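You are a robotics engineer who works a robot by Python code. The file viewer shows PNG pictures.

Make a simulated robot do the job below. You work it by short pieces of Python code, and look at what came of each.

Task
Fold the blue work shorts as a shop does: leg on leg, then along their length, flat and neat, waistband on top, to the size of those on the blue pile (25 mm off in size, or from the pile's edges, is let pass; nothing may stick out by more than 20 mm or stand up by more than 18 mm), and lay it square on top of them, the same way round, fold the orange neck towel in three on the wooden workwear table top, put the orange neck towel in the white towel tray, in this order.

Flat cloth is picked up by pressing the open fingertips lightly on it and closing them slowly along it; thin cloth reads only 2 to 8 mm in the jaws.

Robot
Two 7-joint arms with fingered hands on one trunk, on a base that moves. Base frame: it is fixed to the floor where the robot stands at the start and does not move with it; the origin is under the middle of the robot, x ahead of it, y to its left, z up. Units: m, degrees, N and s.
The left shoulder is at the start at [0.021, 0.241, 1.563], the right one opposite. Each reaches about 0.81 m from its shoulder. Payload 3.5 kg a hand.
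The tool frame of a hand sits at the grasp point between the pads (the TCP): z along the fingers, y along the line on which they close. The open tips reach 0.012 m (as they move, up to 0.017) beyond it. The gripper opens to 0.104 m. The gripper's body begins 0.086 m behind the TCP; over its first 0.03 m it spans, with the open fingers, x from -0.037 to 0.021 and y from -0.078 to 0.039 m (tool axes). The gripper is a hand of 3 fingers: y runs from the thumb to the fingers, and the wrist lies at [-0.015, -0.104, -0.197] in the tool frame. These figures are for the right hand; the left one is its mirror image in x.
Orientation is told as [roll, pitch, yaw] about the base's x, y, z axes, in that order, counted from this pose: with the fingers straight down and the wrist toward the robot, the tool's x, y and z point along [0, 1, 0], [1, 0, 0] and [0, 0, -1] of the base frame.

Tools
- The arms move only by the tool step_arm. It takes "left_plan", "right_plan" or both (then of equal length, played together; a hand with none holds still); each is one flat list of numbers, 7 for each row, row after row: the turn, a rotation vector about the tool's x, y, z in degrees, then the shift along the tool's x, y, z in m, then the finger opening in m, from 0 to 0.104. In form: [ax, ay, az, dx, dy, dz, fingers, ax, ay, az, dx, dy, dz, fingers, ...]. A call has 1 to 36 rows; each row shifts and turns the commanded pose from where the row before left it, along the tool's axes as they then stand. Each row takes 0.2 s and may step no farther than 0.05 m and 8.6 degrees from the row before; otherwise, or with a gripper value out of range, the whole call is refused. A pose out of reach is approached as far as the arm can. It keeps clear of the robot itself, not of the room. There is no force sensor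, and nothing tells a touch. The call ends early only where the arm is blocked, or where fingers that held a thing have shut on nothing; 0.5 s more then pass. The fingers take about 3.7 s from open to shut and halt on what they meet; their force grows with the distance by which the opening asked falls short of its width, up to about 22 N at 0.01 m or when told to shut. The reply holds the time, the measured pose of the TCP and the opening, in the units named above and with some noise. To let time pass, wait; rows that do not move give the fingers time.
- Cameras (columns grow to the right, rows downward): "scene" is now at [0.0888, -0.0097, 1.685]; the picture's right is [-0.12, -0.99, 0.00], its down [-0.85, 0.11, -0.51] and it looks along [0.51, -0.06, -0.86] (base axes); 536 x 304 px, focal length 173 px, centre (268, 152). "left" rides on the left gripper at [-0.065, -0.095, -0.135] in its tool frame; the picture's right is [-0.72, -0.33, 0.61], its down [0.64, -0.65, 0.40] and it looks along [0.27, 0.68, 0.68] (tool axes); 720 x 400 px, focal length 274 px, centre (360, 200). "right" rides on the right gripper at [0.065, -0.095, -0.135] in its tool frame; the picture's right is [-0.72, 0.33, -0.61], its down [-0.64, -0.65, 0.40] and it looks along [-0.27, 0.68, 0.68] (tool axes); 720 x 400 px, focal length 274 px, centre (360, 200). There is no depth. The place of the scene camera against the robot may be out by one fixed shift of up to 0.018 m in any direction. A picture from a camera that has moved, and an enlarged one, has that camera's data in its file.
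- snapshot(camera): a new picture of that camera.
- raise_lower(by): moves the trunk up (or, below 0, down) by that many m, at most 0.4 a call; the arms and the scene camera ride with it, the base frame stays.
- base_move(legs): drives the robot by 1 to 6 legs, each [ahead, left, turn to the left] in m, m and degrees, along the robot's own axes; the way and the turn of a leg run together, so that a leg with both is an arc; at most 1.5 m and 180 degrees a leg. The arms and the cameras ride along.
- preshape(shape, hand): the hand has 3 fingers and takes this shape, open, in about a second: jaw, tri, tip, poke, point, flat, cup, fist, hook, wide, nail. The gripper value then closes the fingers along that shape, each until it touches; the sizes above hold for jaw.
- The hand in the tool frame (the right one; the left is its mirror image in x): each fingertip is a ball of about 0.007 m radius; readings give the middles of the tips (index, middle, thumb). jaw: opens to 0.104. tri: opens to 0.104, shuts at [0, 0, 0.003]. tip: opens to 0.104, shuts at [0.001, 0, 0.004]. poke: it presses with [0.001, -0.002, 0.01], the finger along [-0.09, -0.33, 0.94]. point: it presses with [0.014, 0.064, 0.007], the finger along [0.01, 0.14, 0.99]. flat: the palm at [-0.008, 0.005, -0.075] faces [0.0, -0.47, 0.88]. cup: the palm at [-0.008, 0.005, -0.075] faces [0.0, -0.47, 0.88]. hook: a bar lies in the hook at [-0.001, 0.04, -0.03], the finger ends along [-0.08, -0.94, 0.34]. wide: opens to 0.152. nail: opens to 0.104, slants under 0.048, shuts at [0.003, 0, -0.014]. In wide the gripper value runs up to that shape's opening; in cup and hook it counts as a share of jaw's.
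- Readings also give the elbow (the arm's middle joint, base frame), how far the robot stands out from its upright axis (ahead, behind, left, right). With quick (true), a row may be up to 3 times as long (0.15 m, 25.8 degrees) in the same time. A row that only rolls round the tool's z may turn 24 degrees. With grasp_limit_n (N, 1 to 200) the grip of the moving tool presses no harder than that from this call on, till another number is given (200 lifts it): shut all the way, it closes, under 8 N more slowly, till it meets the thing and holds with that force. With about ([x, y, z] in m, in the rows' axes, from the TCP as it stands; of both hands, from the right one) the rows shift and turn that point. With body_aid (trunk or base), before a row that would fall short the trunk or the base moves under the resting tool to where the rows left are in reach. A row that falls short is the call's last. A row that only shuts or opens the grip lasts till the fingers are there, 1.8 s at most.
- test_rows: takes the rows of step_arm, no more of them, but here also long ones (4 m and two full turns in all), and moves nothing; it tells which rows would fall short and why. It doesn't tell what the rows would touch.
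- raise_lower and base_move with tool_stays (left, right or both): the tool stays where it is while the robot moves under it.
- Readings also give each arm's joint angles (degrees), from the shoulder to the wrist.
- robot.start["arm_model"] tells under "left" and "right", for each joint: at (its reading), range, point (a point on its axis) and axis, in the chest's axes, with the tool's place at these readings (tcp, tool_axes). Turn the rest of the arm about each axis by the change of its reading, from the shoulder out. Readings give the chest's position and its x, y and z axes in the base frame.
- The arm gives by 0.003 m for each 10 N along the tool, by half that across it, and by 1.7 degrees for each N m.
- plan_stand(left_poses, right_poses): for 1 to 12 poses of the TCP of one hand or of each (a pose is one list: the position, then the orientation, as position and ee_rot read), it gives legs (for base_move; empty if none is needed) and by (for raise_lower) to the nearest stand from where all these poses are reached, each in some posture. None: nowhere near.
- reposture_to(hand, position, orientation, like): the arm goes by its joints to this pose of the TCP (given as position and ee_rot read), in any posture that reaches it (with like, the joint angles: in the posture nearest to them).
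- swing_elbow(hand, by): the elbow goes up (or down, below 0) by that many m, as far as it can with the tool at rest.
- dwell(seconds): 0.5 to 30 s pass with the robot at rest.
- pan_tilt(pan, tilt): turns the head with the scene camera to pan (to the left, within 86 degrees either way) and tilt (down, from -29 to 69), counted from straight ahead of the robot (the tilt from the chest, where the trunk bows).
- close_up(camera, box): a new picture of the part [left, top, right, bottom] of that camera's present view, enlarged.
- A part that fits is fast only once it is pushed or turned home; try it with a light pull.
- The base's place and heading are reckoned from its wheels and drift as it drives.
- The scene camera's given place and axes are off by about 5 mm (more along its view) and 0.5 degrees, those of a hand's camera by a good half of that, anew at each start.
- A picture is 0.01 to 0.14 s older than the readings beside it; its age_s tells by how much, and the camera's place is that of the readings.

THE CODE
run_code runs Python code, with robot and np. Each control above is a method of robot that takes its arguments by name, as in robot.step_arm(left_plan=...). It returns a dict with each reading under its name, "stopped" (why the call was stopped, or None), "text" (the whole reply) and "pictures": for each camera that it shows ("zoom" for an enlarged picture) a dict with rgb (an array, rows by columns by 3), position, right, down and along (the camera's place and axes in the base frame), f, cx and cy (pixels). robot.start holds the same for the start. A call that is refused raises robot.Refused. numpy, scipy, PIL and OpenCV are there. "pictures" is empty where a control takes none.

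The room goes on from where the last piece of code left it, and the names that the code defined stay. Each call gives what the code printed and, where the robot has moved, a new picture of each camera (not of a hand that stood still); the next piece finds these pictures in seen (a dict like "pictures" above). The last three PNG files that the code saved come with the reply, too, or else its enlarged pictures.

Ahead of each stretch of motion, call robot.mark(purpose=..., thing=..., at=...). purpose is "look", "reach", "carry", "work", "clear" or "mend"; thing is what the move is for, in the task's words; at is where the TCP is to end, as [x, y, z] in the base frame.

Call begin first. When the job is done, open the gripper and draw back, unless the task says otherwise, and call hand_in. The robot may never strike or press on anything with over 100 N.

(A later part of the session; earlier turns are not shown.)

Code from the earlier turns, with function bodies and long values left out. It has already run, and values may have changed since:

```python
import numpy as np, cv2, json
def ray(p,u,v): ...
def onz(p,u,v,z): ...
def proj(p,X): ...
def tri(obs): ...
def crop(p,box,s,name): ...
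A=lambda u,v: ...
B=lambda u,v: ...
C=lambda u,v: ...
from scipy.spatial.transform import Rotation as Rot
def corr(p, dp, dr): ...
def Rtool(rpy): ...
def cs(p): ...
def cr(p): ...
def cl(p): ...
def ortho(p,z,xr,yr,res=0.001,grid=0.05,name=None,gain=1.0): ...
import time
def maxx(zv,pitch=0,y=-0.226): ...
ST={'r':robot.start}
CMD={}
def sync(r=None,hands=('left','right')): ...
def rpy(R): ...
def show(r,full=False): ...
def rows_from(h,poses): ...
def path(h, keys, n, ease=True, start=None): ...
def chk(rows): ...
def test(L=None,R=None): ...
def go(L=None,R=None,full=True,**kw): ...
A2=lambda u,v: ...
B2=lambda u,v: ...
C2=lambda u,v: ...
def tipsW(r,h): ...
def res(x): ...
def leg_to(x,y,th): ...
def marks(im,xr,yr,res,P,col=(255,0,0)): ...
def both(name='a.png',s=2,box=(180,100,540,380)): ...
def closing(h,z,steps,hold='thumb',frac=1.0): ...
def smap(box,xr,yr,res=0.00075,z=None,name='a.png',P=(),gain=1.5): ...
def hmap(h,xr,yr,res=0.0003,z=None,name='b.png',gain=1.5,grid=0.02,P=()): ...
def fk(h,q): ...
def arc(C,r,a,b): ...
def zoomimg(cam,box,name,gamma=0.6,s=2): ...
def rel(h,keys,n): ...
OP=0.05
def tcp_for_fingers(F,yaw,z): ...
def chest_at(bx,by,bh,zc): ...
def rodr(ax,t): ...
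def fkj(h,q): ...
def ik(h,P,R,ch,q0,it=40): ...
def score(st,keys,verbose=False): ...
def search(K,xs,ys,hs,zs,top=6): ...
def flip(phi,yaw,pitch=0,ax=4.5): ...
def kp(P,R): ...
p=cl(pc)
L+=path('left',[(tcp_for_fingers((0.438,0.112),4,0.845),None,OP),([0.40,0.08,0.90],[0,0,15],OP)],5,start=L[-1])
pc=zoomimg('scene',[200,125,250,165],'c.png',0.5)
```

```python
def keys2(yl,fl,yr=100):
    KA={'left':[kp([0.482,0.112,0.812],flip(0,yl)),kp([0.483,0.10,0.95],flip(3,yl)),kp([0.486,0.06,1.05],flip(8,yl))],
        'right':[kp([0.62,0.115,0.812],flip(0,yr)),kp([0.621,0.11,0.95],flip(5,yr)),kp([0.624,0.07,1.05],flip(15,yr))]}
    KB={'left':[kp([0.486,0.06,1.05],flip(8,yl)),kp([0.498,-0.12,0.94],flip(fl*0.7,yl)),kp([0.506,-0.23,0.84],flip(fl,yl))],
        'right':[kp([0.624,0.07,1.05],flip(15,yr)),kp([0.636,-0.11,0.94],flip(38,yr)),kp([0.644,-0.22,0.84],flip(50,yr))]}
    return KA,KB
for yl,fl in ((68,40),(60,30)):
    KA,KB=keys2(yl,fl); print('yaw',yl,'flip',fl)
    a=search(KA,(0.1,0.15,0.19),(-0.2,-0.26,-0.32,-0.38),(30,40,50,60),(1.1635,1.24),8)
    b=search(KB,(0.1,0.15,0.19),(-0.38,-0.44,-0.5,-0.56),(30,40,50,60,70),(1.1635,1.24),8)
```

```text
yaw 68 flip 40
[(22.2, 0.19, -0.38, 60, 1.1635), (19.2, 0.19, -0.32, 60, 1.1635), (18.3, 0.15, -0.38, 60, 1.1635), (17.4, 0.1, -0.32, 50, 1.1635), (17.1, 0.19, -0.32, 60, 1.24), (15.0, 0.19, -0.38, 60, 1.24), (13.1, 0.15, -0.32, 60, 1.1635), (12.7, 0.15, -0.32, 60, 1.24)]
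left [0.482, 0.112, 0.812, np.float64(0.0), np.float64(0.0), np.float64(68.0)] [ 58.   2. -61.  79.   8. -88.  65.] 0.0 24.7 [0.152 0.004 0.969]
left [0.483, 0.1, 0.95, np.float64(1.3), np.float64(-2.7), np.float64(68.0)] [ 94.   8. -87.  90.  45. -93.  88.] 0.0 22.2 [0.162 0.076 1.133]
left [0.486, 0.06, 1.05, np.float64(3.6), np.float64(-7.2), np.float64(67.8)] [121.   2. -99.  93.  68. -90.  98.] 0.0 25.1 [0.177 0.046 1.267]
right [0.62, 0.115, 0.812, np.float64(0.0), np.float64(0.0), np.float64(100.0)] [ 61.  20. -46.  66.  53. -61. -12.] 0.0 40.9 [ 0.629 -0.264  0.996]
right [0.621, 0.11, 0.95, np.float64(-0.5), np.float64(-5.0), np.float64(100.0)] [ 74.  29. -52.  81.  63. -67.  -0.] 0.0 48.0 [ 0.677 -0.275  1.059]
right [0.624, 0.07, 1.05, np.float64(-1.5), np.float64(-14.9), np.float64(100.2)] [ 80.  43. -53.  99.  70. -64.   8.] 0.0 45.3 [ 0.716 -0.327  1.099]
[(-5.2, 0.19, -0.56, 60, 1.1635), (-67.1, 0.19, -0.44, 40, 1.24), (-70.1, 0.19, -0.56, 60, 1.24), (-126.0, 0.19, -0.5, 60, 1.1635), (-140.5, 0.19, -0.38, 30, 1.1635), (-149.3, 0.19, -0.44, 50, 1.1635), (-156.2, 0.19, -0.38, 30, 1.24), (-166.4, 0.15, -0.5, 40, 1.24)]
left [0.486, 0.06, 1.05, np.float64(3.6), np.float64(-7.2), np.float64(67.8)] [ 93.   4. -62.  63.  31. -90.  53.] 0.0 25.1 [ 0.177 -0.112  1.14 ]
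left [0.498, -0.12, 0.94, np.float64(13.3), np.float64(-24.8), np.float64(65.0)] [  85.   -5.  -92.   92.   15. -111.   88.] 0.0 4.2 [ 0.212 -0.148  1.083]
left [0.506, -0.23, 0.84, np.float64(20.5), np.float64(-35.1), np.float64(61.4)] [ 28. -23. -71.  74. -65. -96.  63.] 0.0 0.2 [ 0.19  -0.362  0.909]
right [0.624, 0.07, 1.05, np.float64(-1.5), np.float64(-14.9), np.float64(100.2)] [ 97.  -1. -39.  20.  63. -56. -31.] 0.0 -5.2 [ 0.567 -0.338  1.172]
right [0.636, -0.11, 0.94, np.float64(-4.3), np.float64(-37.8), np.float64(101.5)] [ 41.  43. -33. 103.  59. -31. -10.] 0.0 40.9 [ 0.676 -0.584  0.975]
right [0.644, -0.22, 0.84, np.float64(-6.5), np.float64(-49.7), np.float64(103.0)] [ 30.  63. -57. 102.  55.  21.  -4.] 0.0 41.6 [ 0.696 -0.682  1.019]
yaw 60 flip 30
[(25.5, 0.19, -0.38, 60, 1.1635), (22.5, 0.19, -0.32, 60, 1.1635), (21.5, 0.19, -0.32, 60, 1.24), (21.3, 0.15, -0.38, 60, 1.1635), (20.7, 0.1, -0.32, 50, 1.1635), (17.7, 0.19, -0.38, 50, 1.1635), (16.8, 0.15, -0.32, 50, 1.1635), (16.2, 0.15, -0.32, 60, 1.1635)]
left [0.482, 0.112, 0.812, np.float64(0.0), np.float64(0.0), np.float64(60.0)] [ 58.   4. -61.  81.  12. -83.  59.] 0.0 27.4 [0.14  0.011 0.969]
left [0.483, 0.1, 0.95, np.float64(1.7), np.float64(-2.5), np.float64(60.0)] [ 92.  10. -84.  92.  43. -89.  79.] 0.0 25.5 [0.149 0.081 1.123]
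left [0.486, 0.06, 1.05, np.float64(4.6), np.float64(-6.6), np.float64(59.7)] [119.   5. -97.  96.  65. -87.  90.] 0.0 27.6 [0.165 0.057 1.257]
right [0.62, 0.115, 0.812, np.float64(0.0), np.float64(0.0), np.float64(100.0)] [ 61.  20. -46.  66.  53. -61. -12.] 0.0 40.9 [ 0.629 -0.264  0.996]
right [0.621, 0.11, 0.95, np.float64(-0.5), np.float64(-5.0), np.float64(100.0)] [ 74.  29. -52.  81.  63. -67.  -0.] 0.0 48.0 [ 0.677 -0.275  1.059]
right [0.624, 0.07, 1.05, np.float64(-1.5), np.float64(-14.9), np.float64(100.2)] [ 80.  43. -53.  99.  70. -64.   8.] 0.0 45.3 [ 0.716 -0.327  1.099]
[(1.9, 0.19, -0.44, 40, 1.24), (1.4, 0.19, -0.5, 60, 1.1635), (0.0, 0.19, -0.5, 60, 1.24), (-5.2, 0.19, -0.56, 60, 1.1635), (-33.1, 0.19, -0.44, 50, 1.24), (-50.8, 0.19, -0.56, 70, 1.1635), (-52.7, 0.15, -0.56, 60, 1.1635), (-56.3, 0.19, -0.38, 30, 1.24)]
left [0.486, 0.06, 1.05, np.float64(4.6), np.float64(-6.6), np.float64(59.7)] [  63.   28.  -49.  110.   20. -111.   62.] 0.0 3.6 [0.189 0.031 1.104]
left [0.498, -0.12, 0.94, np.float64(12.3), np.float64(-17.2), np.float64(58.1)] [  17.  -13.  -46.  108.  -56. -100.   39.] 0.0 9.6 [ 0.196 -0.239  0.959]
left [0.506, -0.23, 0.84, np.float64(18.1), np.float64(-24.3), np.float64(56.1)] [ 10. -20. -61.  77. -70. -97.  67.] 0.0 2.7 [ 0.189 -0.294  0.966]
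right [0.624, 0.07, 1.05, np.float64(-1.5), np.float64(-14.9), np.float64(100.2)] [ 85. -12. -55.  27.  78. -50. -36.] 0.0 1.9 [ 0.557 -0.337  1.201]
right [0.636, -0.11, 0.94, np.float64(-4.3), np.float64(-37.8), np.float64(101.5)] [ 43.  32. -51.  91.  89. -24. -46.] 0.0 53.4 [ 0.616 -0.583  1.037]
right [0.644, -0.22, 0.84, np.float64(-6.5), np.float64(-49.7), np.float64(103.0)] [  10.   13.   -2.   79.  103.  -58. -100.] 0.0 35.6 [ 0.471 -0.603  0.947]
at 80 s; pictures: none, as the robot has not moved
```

```python
def ikbest(h,k,ch):
    best=(-999,None,None)
    for q0 in ([50,25,-25,85,15,-70,25.],[20,-5,-50,90,-60,-90,50.],[90,10,-85,90,45,-90,80.]):
        q,err,mg,el=ik(h,k[:3],Rtool(k[3:]),ch,np.array(q0),25); m=mg-(err*2000 if err>0.002 else 0)
        if m>best[0]: best=(m,q,el)
    return best
def keysB(yl,fl,yr=98):
    return {'left':[kp([0.49,0.0,1.05],flip(fl*0.3,yl)),kp([0.498,-0.12,0.94],flip(fl*0.7,yl)),kp([0.506,-0.225,0.84],flip(fl,yl))],
        'right':[kp([0.628,0.01,1.05],flip(20,yr)),kp([0.636,-0.11,0.94],flip(38,yr)),kp([0.644,-0.215,0.84],flip(50,yr))]}
t=time.time()
for yl,fl in ((65,45),(55,35)):
    K=keysB(yl,fl)
    b=search(K,(0.14,0.17,0.2),(-0.42,-0.48,-0.54,-0.6,-0.66),(35,45,55,65,75),(1.1635,1.23,1.3,1.37),10)
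    print(time.time()-t)
```

```text
[(7.5, 0.2, -0.6, 55, 1.1635), (6.2, 0.2, -0.54, 45, 1.23), (5.5, 0.2, -0.48, 35, 1.23), (2.8, 0.2, -0.54, 55, 1.23), (2.6, 0.17, -0.48, 35, 1.23), (2.5, 0.2, -0.6, 65, 1.1635), (1.8, 0.2, -0.48, 45, 1.23), (1.4, 0.17, -0.48, 35, 1.1635), (0.6, 0.2, -0.48, 35, 1.1635), (0.2, 0.2, -0.6, 65, 1.23)]
left [0.49, 0.0, 1.05, np.float64(6.7), np.float64(-11.7), np.float64(64.3)] [ 85.  13. -56.  83.  22. -99.  53.] 0.0 16.1 [ 0.182 -0.131  1.103]
left [0.498, -0.12, 0.94, np.float64(16.8), np.float64(-27.0), np.float64(60.9)] [  59.    2.  -66.   99.  -21. -108.   56.] 0.0 7.5 [ 0.198 -0.21   0.974]
left [0.506, -0.225, 0.84, np.float64(26.2), np.float64(-38.0), np.float64(55.8)] [ 25. -15. -63.  82. -71. -89.  57.] 0.0 8.2 [ 0.183 -0.383  0.889]
right [0.628, 0.01, 1.05, np.float64(-1.3), np.float64(-20.0), np.float64(98.2)] [ 91.   1. -46.  39.  65. -53. -19.] 0.0 13.6 [ 0.604 -0.418  1.134]
right [0.636, -0.11, 0.94, np.float64(-2.7), np.float64(-37.9), np.float64(98.9)] [ 54.  31. -46.  91.  56. -29.  -6.] 0.0 53.2 [ 0.673 -0.586  0.984]
right [0.644, -0.215, 0.84, np.float64(-4.2), np.float64(-49.9), np.float64(99.9)] [ 44.  50. -66.  94.  58.  15.  -6.] 0.0 49.7 [ 0.693 -0.69   0.991]
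10.971989154815674
[(13.0, 0.2, -0.6, 55, 1.1635), (9.1, 0.2, -0.54, 55, 1.23), (8.8, 0.2, -0.6, 65, 1.1635), (8.3, 0.2, -0.54, 45, 1.23), (7.6, 0.2, -0.6, 65, 1.23), (7.1, 0.2, -0.54, 55, 1.3), (7.0, 0.2, -0.48, 45, 1.3), (5.6, 0.17, -0.54, 55, 1.1635), (5.2, 0.17, -0.54, 55, 1.23), (4.3, 0.2, -0.42, 35, 1.3)]
left [0.49, 0.0, 1.05, np.float64(6.7), np.float64(-8.1), np.float64(54.5)] [ 90.  17. -61.  82.  35. -92.  48.] 0.0 23.4 [ 0.162 -0.119  1.123]
left [0.498, -0.12, 0.94, np.float64(16.2), np.float64(-18.7), np.float64(52.3)] [  88.   12.  -91.  102.   21. -100.   79.] 0.0 14.8 [ 0.188 -0.135  1.1  ]
left [0.506, -0.225, 0.84, np.float64(24.0), np.float64(-26.3), np.float64(49.3)] [  43.   -5.  -76.   93.  -37. -102.   56.] 0.0 13.0 [ 0.189 -0.289  0.915]
right [0.628, 0.01, 1.05, np.float64(-1.3), np.float64(-20.0), np.float64(98.2)] [ 91.   1. -46.  39.  65. -53. -19.] 0.0 13.6 [ 0.604 -0.418  1.134]
right [0.636, -0.11, 0.94, np.float64(-2.7), np.float64(-37.9), np.float64(98.9)] [ 54.  31. -46.  91.  56. -29.  -6.] 0.0 53.2 [ 0.673 -0.586  0.984]
right [0.644, -0.215, 0.84, np.float64(-4.2), np.float64(-49.9), np.float64(99.9)] [ 44.  50. -66.  94.  58.  15.  -6.] 0.0 49.7 [ 0.693 -0.69   0.991]
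21.93873381614685
at 80 s; pictures: none, as the robot has not moved
```

```python
def rel_pose(P,R,stand):
    # the pose that, riding on the base, ends as (P,R) when the base is at stand
    bx,by,bh=ST['r']['robot x, y, heading']
    Rz=Rot.from_euler('z',bh-stand[2],degrees=True).as_matrix()
    return np.array([bx,by,0])+Rz@(np.array(P)-[stand[0],stand[1],0]),Rz@R
SA=(0.18,-0.36,58)
PL_,RL_=rel_pose([0.474,0.095,0.895+0.14],Rtool([0,0,62]),SA)
PR_,RR_=rel_pose([0.625,0.095,0.895+0.14],Rtool([0,0,98]),SA)
print(PL_,rpy(RL_),PR_,rpy(RR_))
L=path('left',[(PL_,RL_,0.05)],10); Rr_=path('right',[(PR_,RR_,0.075)],10)
test(L,Rr_)
```

```text
[ 0.5070152  -0.04133286  1.035     ] [0.  0.  9.8] [ 0.59956417 -0.16064627  1.035     ] [ 0.   0.  45.8]
L (10, np.float64(0.68), np.float64(0.0274))
R (10, np.float64(3.35), np.float64(0.0313))
every row is in reach
left fingertips at the last pose, as now bent (base frame): [[0.54, -0.042, 1.031], [0.537, -0.025, 1.031], [0.475, -0.046, 1.032]]
right fingertips at the last pose, as now bent (base frame): [[0.626, -0.125, 1.03], [0.639, -0.137, 1.03], [0.569, -0.193, 1.031]]
at 80 s; pictures: scene
```

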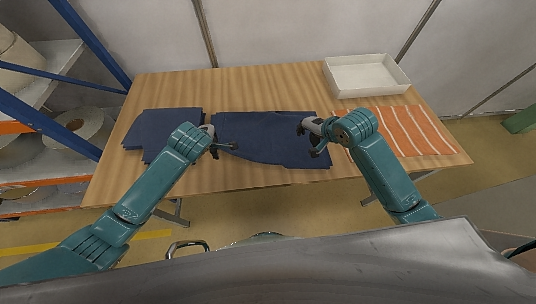

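```python
robot.mark(purpose='reach',thing='blue work shorts',at=[0.625,0.11,0.812])
r=go(L,Rr_)
smap([180,70,380,190],(0.3,0.8),(-0.45,0.3),z=0.81,name='c.png');
r=robot.raise_lower(by=-0.14); show(r)
```

```text
t 82.7 stopped None
  left [0.5073, -0.042, 1.0351] [0.3, -0.1, 9.7] open 0.0486 elbow [0.229, 0.148, 1.127] q [54.3, -2.2, -49.7, 83.8, 7.4, -96.3, 52.5]
     tips [[-0.0054, 0.0329, 0.0037], [0.0106, 0.0319, 0.0043], [0.0013, -0.0331, 0.0028]] cmd [ 0.507  -0.0413  1.035 ]
  right [0.6004, -0.1613, 1.0343] [0.0, 0.1, 45.8] open 0.0737 elbow [0.292, -0.35, 1.1491] q [57.5, 12.8, -26.8, 66.6, 43.3, -77.4, -18.7]
     tips [[0.0071, 0.0437, 0.0041], [-0.0109, 0.0443, 0.0042], [-0.0002, -0.0454, 0.0027]] cmd [ 0.5996 -0.1606  1.035 ]
  base [-0.0327, -0.0879, 5.8] out [0.69, 0.24, 0.3, 0.36] chest [-0.012, -0.0856, 1.3041] [0.9926, 0.1044, -0.0623] travel [-0.398, 0.356]
t 84.9 stopped None
  left [0.5072, -0.0414, 0.8958] [0.1, 0.0, 9.7] open 0.0486 elbow [0.218, 0.102, 0.941] q [46.0, -11.8, -36.3, 93.4, -11.8, -101.3, 37.7]
  right [0.5999, -0.1612, 0.8951] [-0.1, -0.1, 45.7] open 0.0737 elbow [0.309, -0.364, 0.982] q [56.9, 15.9, -25.9, 80.6, 42.5, -82.0, -13.3]
  base [-0.0328, -0.0879, 5.8] out [0.69, 0.24, 0.3, 0.38] chest [0.0234, -0.0817, 1.1646] [0.9813, 0.1032, -0.1624] travel [-0.258, 0.496]
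at 85 s; pictures: scene, right, left, c.png
```

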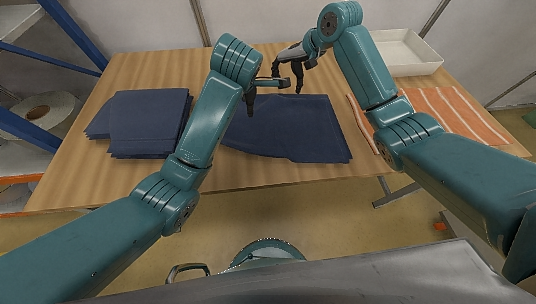

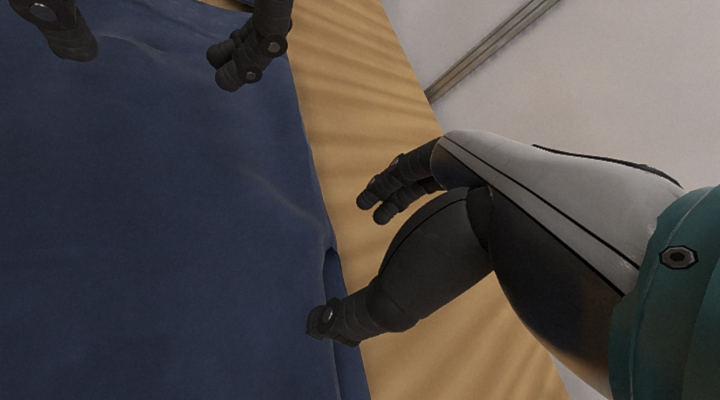

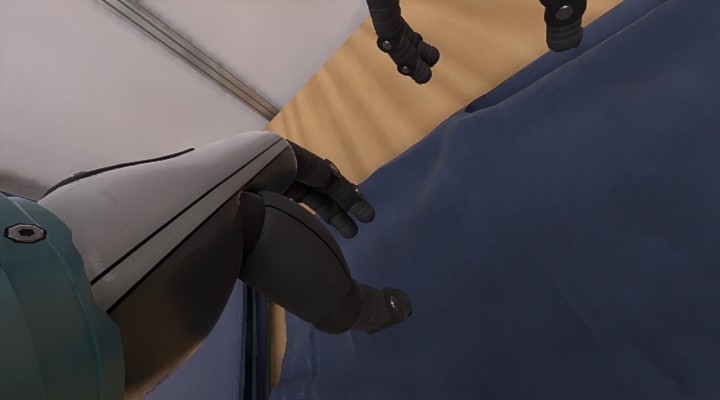

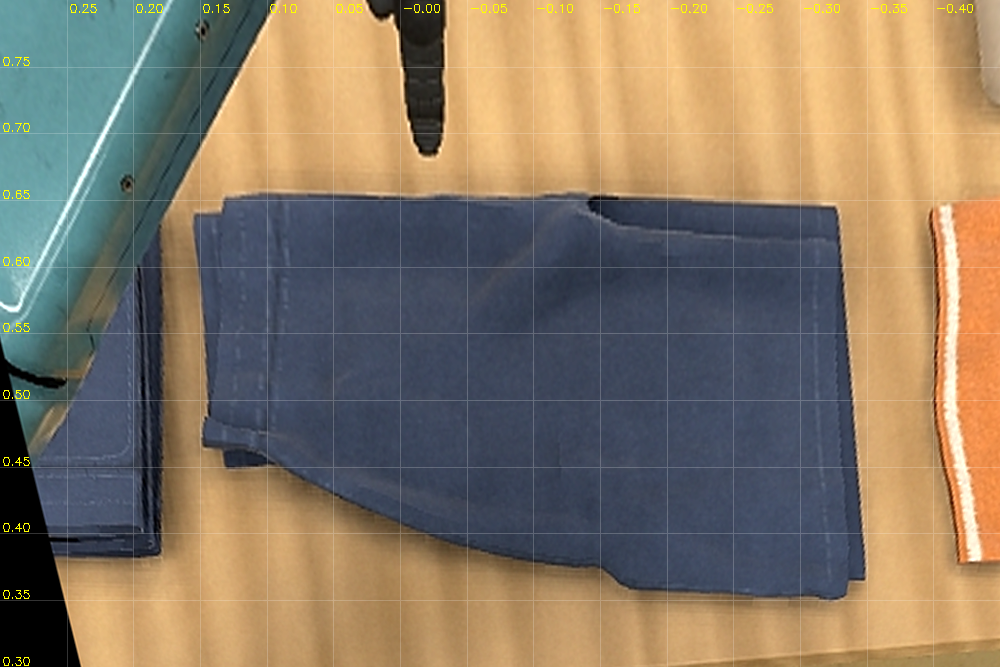

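```python
lg=leg_to(*SA); print(lg)
r=robot.base_move(legs=[lg]); show(r); sync(r)
hmap('left',(0.4,0.7),(0.0,0.25),z=0.808,name='a.png',gain=2);hmap('right',(0.4,0.7),(0.0,0.25),z=0.808,name='b.png',gain=2);
```

```text
[0.03817991394624099, -0.3556292358365339, 52.2]
t 87.8 stopped None
  left [0.4796, 0.0944, 0.8946] [0.2, 0.0, 61.3] open 0.0486 elbow [0.188, -0.043, 0.94] q [45.9, -11.7, -36.5, 93.5, -11.8, -101.4, 37.7]
  right [0.6314, 0.0931, 0.8938] [0.0, 0.0, 97.3] open 0.0737 elbow [0.61, -0.261, 0.982] q [56.9, 15.8, -25.9, 80.5, 42.5, -82.0, -13.3]
  base [0.1798, -0.3576, 57.6] out [0.69, 0.24, 0.3, 0.38] chest [0.2115, -0.3092, 1.1644] [0.5283, 0.8332, -0.1633] travel [-0.258, 0.496]
at 88 s; pictures: scene, right, left, a.png, b.png
```

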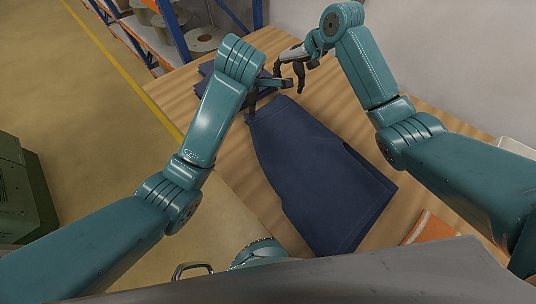

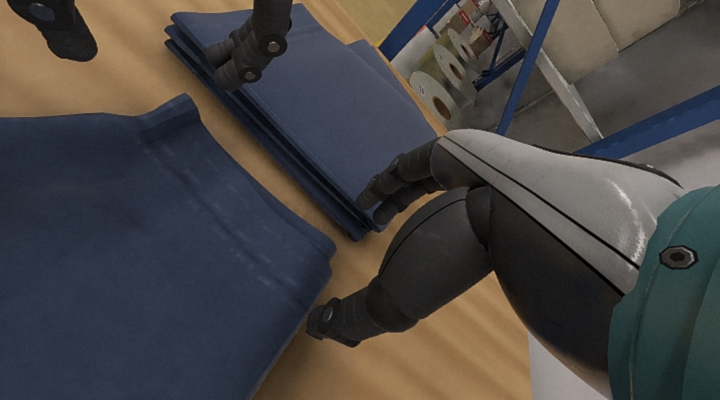

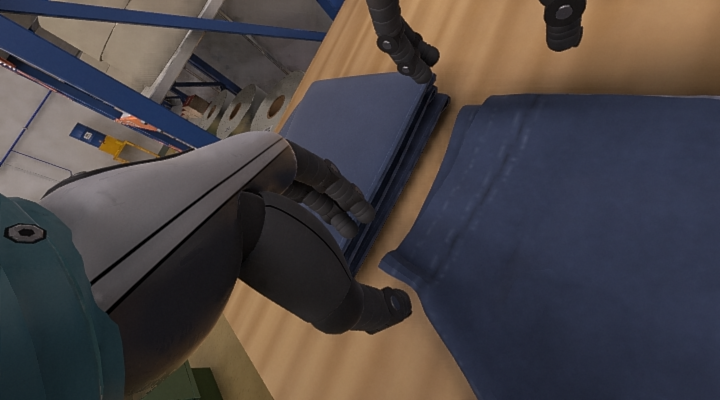

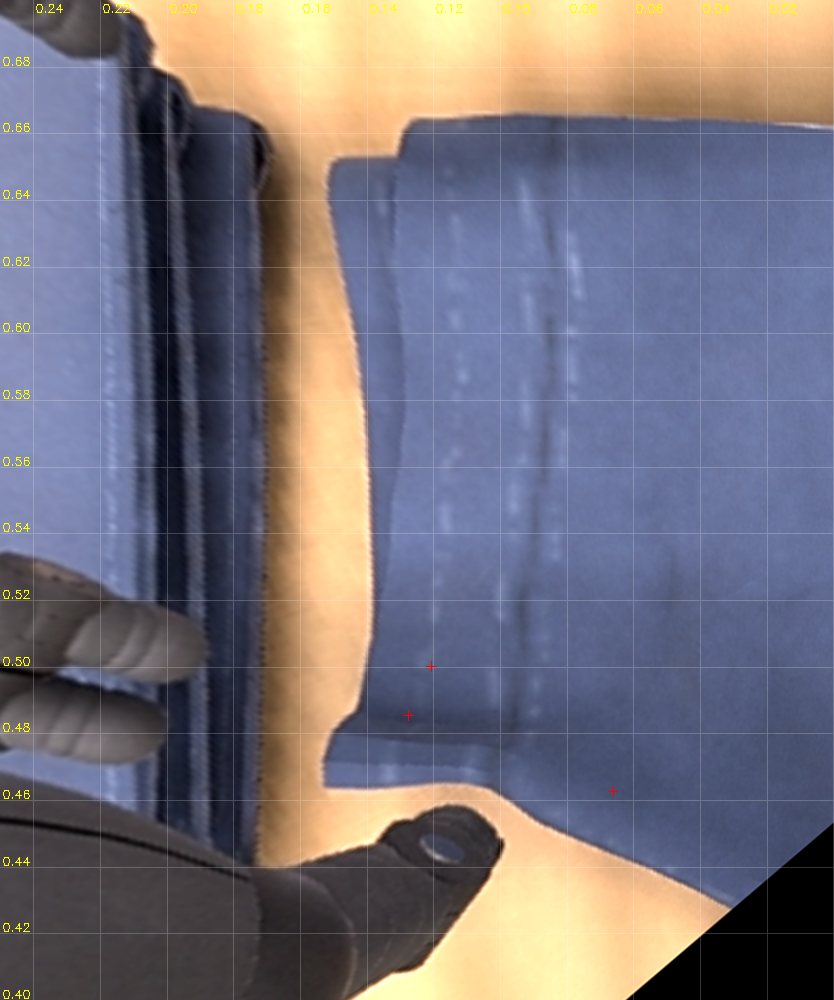

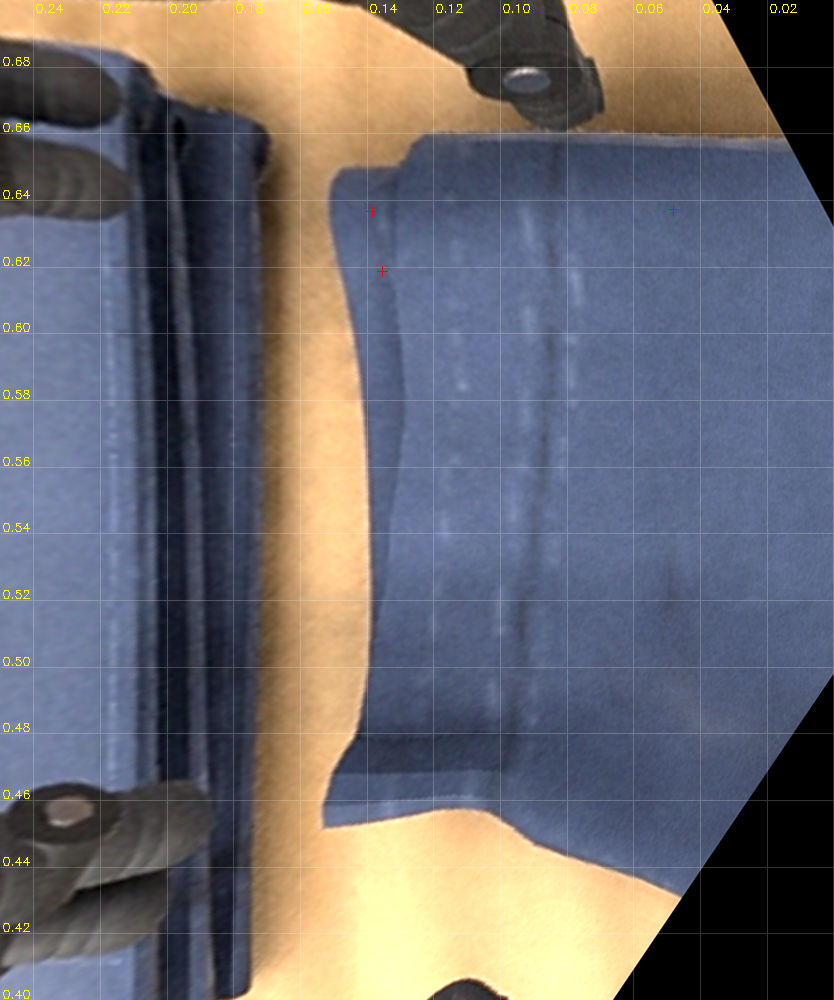

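```python
def tcpF(F,yaw,op,z):
    a=np.radians(yaw); f=op/2+0.0072; return np.array([F[0]-f*np.cos(a),F[1]-f*np.sin(a),z])
gl=tcpF((0.503,0.149),65,0.05,0.8122); gr=tcpF((0.618,0.1545),98,0.075,0.8122)
L=path('left',[(gl+[0,-0.003,0.035],[0,0,65],0.05),(gl,None,None)],7)
Rr_=path('right',[(gr+[0,-0.003,0.035],[0,0,98],0.075),(gr,None,None)],7)
test(L,Rr_)
r=go(L,Rr_); both(s=3,box=(250,150,470,350))
```

```text
L (7, np.float64(1.15), np.float64(0.0159))
R (7, np.float64(0.21), np.float64(0.0155))
every row is in reach
left fingertips at the last pose, as now bent (base frame): [[0.509, 0.146, 0.808], [0.493, 0.153, 0.808], [0.475, 0.09, 0.809]]
right fingertips at the last pose, as now bent (base frame): [[0.611, 0.153, 0.808], [0.629, 0.155, 0.808], [0.631, 0.065, 0.809]]
t 89.6 stopped None
  left [0.4897, 0.1188, 0.8148] [0.0, 0.1, 65.0] open 0.0494 elbow [0.161, 0.001, 0.951] q [51.6, -1.8, -51.4, 80.1, 0.4, -88.5, 57.1]
     tips [[-0.0054, 0.0329, 0.0037], [0.0106, 0.0319, 0.0043], [0.0013, -0.0331, 0.0028]] cmd [0.4894 0.1198 0.8122]
  right [0.6245, 0.1097, 0.8144] [-0.1, -0.1, 97.8] open 0.0737 elbow [0.589, -0.26, 0.964] q [53.2, 12.4, -28.1, 69.4, 40.4, -69.5, -19.2]
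     tips [[0.0071, 0.0437, 0.0041], [-0.0109, 0.0443, 0.0042], [0.0003, -0.0452, 0.0037]] cmd [0.6242 0.1102 0.8122]
  base [0.1801, -0.3578, 57.6] out [0.7, 0.24, 0.3, 0.36] chest [0.2112, -0.3103, 1.1647] [0.5283, 0.8334, -0.1621] travel [-0.258, 0.496]
at 90 s; pictures: scene, right, left, a.png
```

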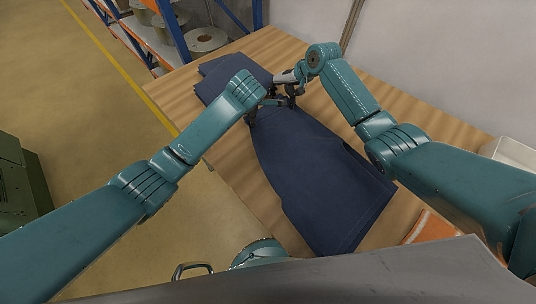

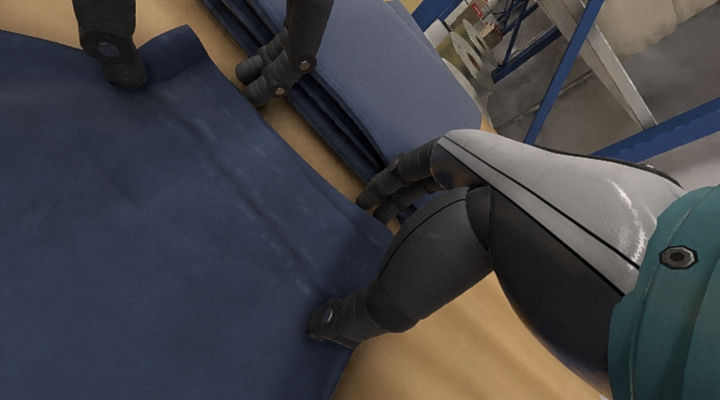

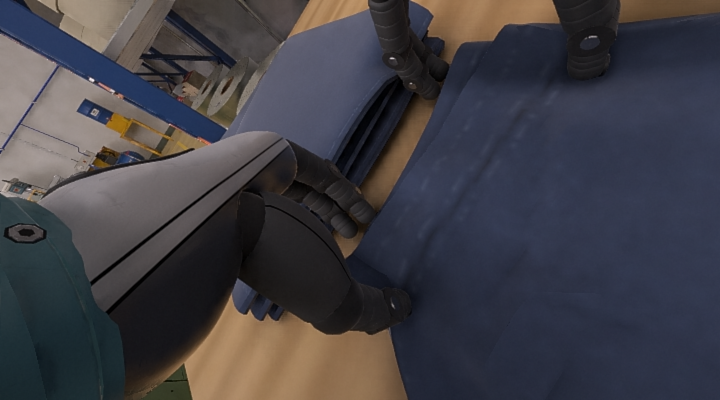

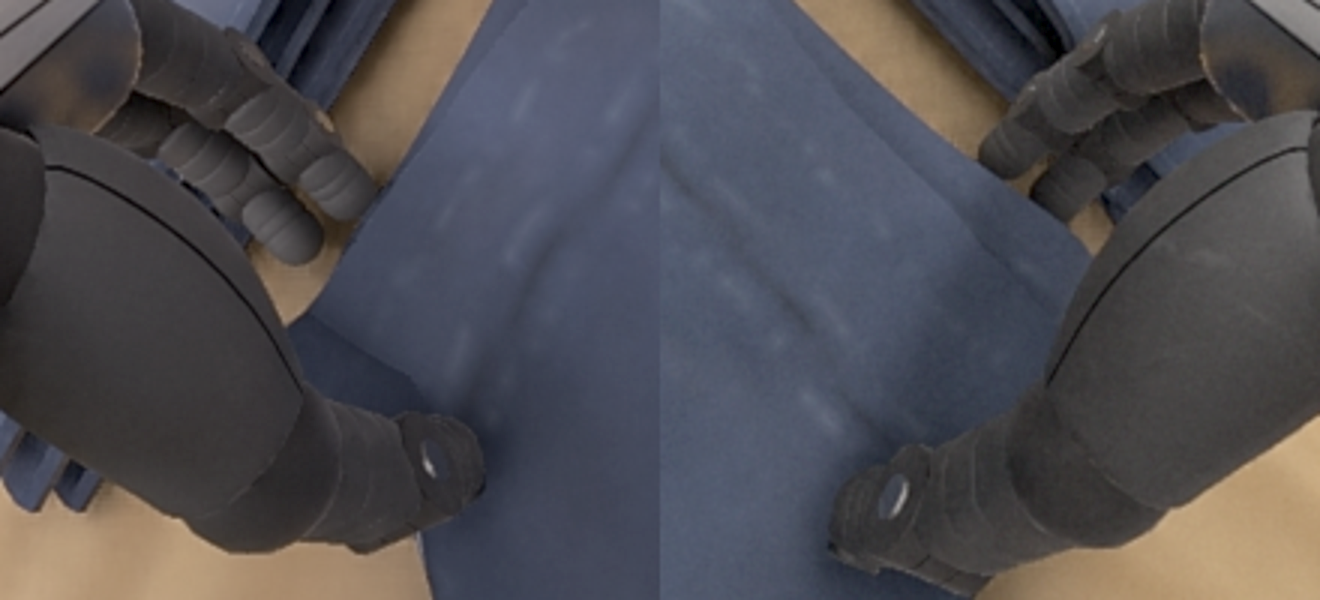

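```python
def closing2(h,z,n,shift):
    P,R,o0=CMD[h]; out=[]; d=R[:,1].copy(); d[2]=0; d/=np.linalg.norm(d)
    for i in range(1,n+1):
        f=i/n; o=o0*(1-f); Q=P-d*shift*f; Q[2]=z
        out.append((Q,R,o if o>0.005 else 0.0))
    return out
Rr_=closing2('right',0.8125,14,0.018); L=closing2('left',0.8128,10,0.019)
L=[tuple(CMD['left'])]*2+L; L+=[L[-1]]*4; Rr_+=[Rr_[-1]]*2
r=go(L,Rr_); both(s=3,box=(250,150,470,350))
```

```text
t 93.3 stopped None
  left [0.482, 0.102, 0.8141] [0.0, 0.0, 65.0] open 0.0074 elbow [0.154, -0.005, 0.942] q [49.3, -1.1, -52.2, 84.7, -0.9, -91.1, 58.1]
     tips [[-0.004, 0.0097, 0.0036], [0.0108, 0.0076, 0.0027], [-0.0003, -0.0034, -0.0005]] cmd [0.4814 0.1026 0.8128]
  right [0.6256, 0.0924, 0.8144] [0.0, -0.1, 97.9] open 0.0083 elbow [0.594, -0.276, 0.955] q [50.4, 14.8, -27.5, 74.9, 41.0, -71.3, -18.1]
     tips [[0.0042, 0.0081, 0.0027], [-0.0097, 0.0082, 0.0022], [-0.0008, -0.0079, 0.0012]] cmd [0.6267 0.0924 0.8125]
  base [0.1801, -0.3578, 57.6] out [0.67, 0.24, 0.3, 0.38] chest [0.2115, -0.3099, 1.1645] [0.5283, 0.8333, -0.1627] travel [-0.258, 0.496]
at 93 s; pictures: scene, right, left, a.png
```

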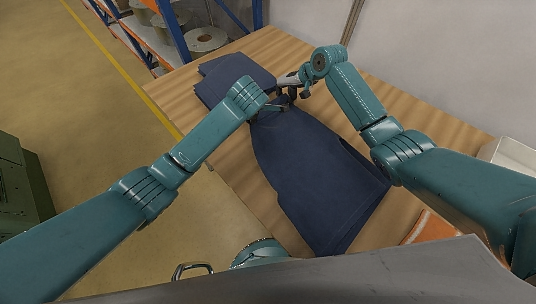

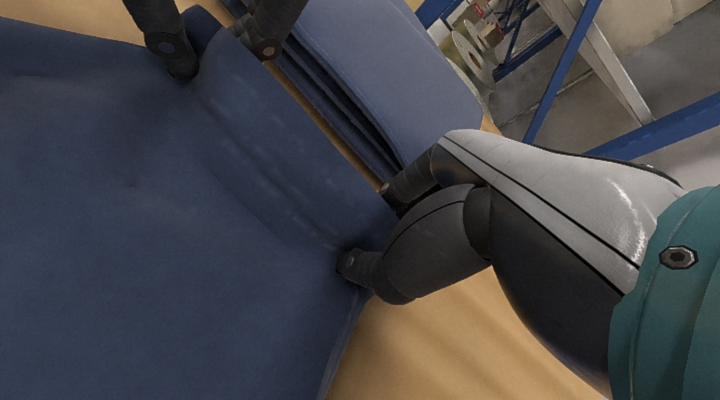

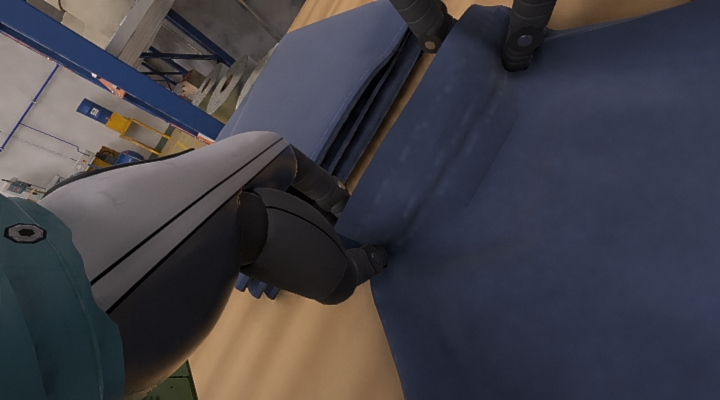

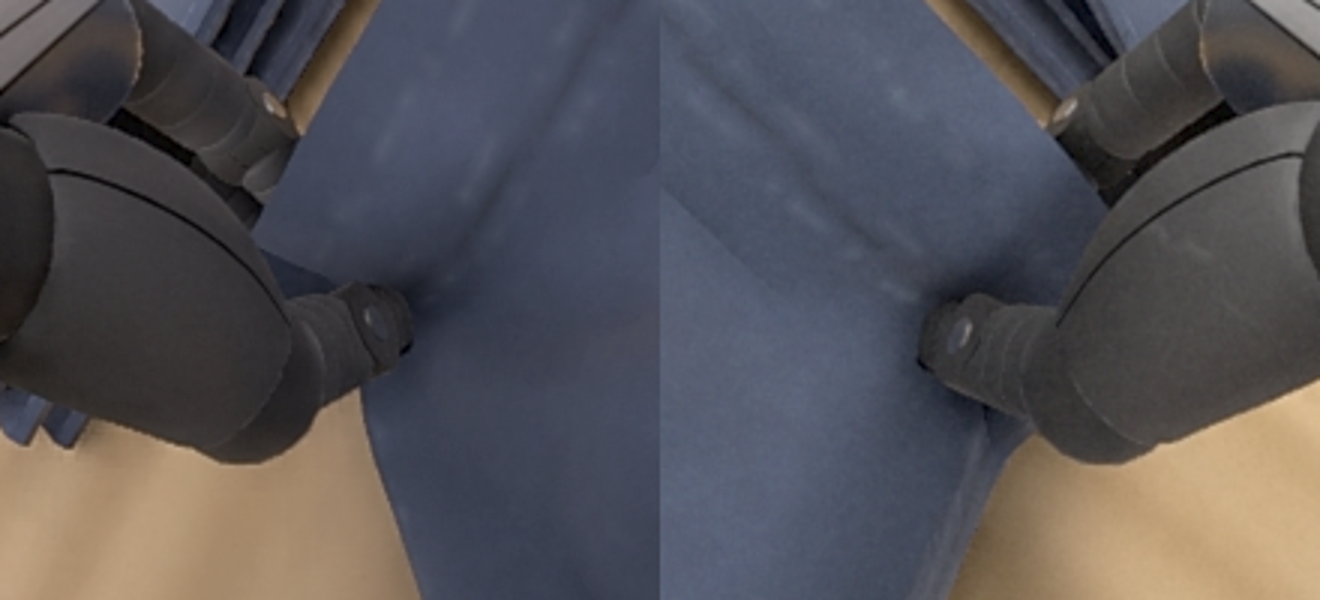

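```python
PL0=CMD['left'][0].copy(); PR0=CMD['right'][0].copy()
L=path('left',[(PL0+[0,-0.003,0.06],flip(0,65),0),(PL0+[0.001,-0.012,0.21],flip(3,63),0)],12)
Rr_=path('right',[(PR0+[0,-0.003,0.06],flip(2,98),0),(PR0+[0.001,-0.012,0.21],flip(12,98),0)],12)
test(L,Rr_)
pa=zoomimg('right',[190,0,500,230],'a.png',0.45)
pb=zoomimg('left',[200,0,480,310],'b.png',0.45)
```

```text
L (12, np.float64(0.55), np.float64(0.0229))
R (12, np.float64(1.52), np.float64(0.0229))
every row is in reach
left fingertips at the last pose, as now bent (base frame): [[0.491, 0.098, 1.02], [0.476, 0.103, 1.021], [0.481, 0.088, 1.023]]
right fingertips at the last pose, as now bent (base frame): [[0.624, 0.088, 1.021], [0.638, 0.09, 1.022], [0.63, 0.073, 1.02]]
at 93 s; pictures: scene, a.png, b.png
```

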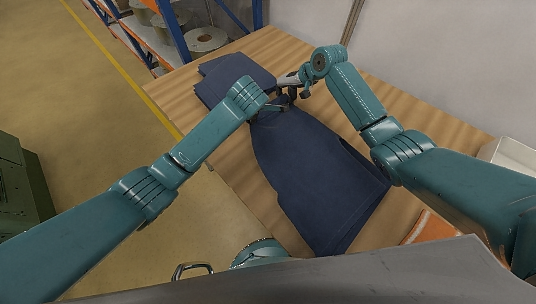

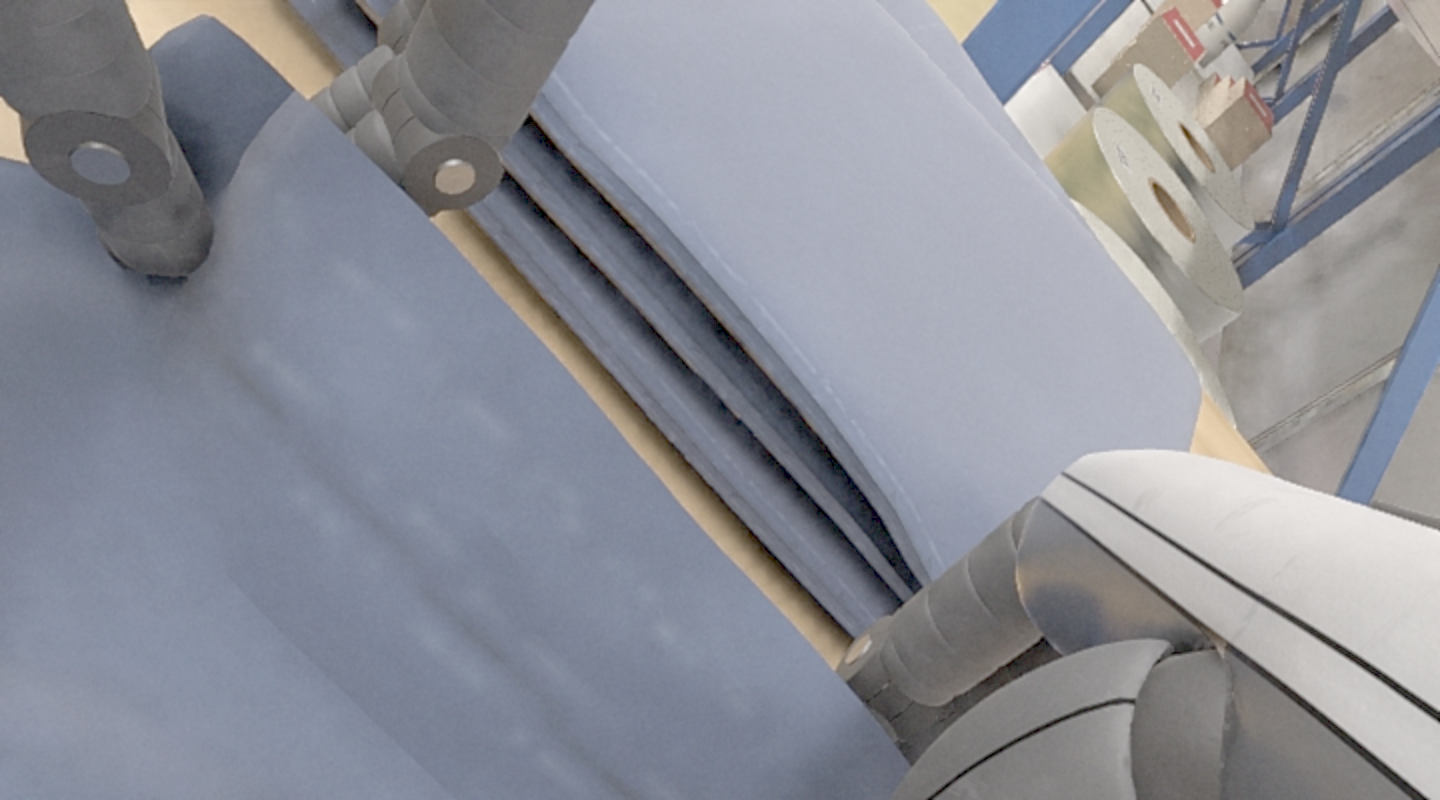

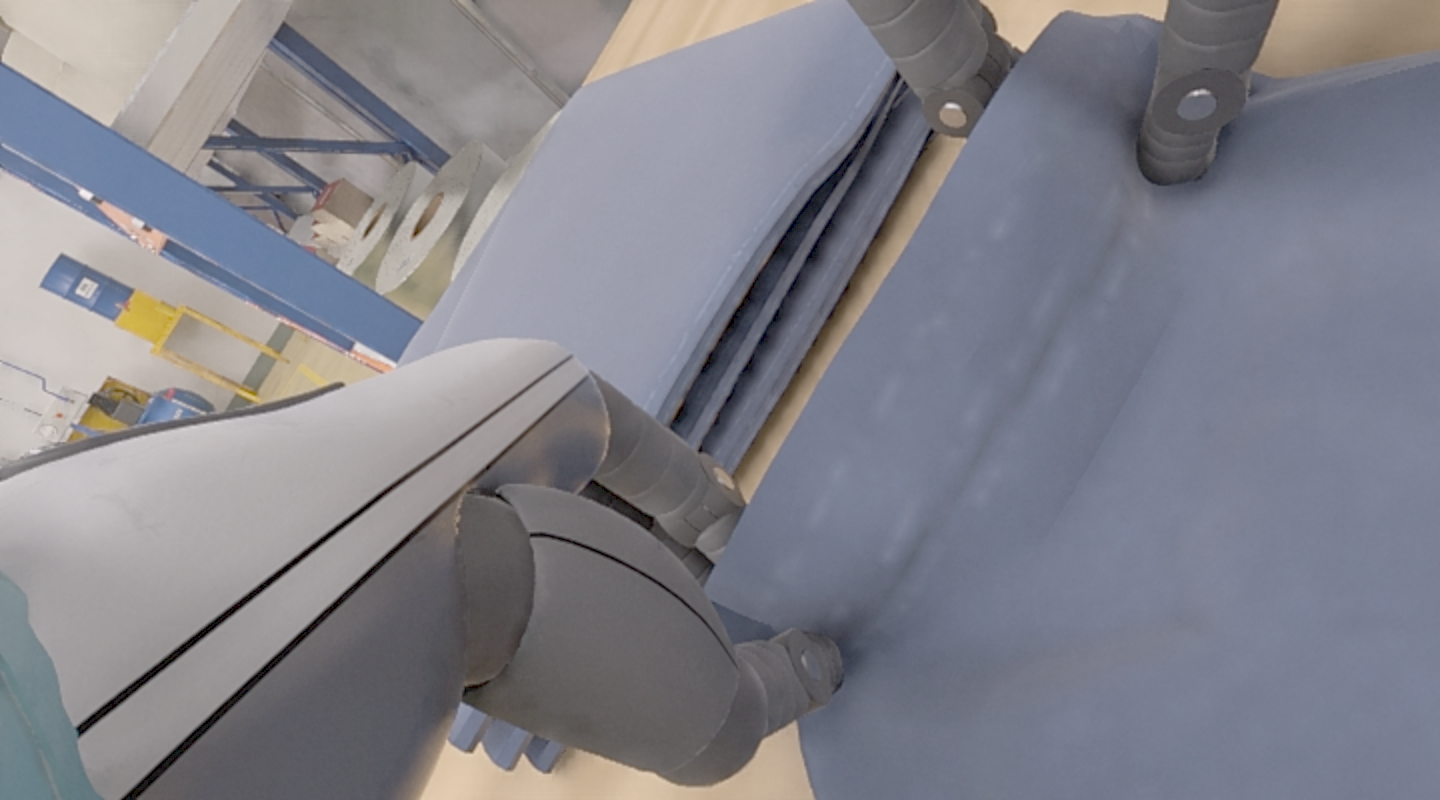

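```python
robot.mark(purpose='work',thing='blue work shorts',at=[0.645,-0.22,0.84])
PL0=CMD['left'][0].copy(); PR0=CMD['right'][0].copy()
L=path('left',[(PL0+[0,-0.003,0.06],flip(0,65),0),(PL0+[0.001,-0.012,0.21],flip(3,63),0)],12)
Rr_=path('right',[(PR0+[0,-0.003,0.06],flip(2,98),0),(PR0+[0.001,-0.012,0.21],flip(12,98),0)],12)
r=go(L,Rr_)
pb=zoomimg('scene',[190,20,430,270],'b.png')
smap([190,20,430,270],(0.3,0.8),(-0.45,0.3),z=0.81);
```

```text
t 96.3 stopped None
  left [0.4829, 0.0901, 1.0231] [1.7, -2.4, 63.0] open 0.0067 elbow [0.187, 0.079, 1.093] q [83.8, 2.7, -61.6, 94.1, 31.5, -111.7, 69.7]
     tips [[-0.004, 0.0097, 0.0036], [0.0108, 0.0076, 0.0027], [-0.0003, -0.0034, -0.0005]] cmd [0.4824 0.0906 1.0228]
  right [0.6279, 0.0795, 1.0235] [-0.8, -11.8, 98.1] open 0.0067 elbow [0.632, -0.264, 1.006] q [61.5, 19.1, -19.0, 95.6, 48.5, -88.9, -7.7]
     tips [[0.0026, 0.0071, 0.0031], [-0.0098, 0.0068, 0.0023], [-0.0008, -0.0079, 0.0012]] cmd [0.6277 0.0804 1.0225]
  base [0.1801, -0.3578, 57.6] out [0.66, 0.24, 0.31, 0.4] chest [0.2118, -0.3097, 1.1646] [0.5282, 0.8333, -0.1629] travel [-0.258, 0.496]
at 97 s; pictures: scene, right, left, b.png, a.png
```

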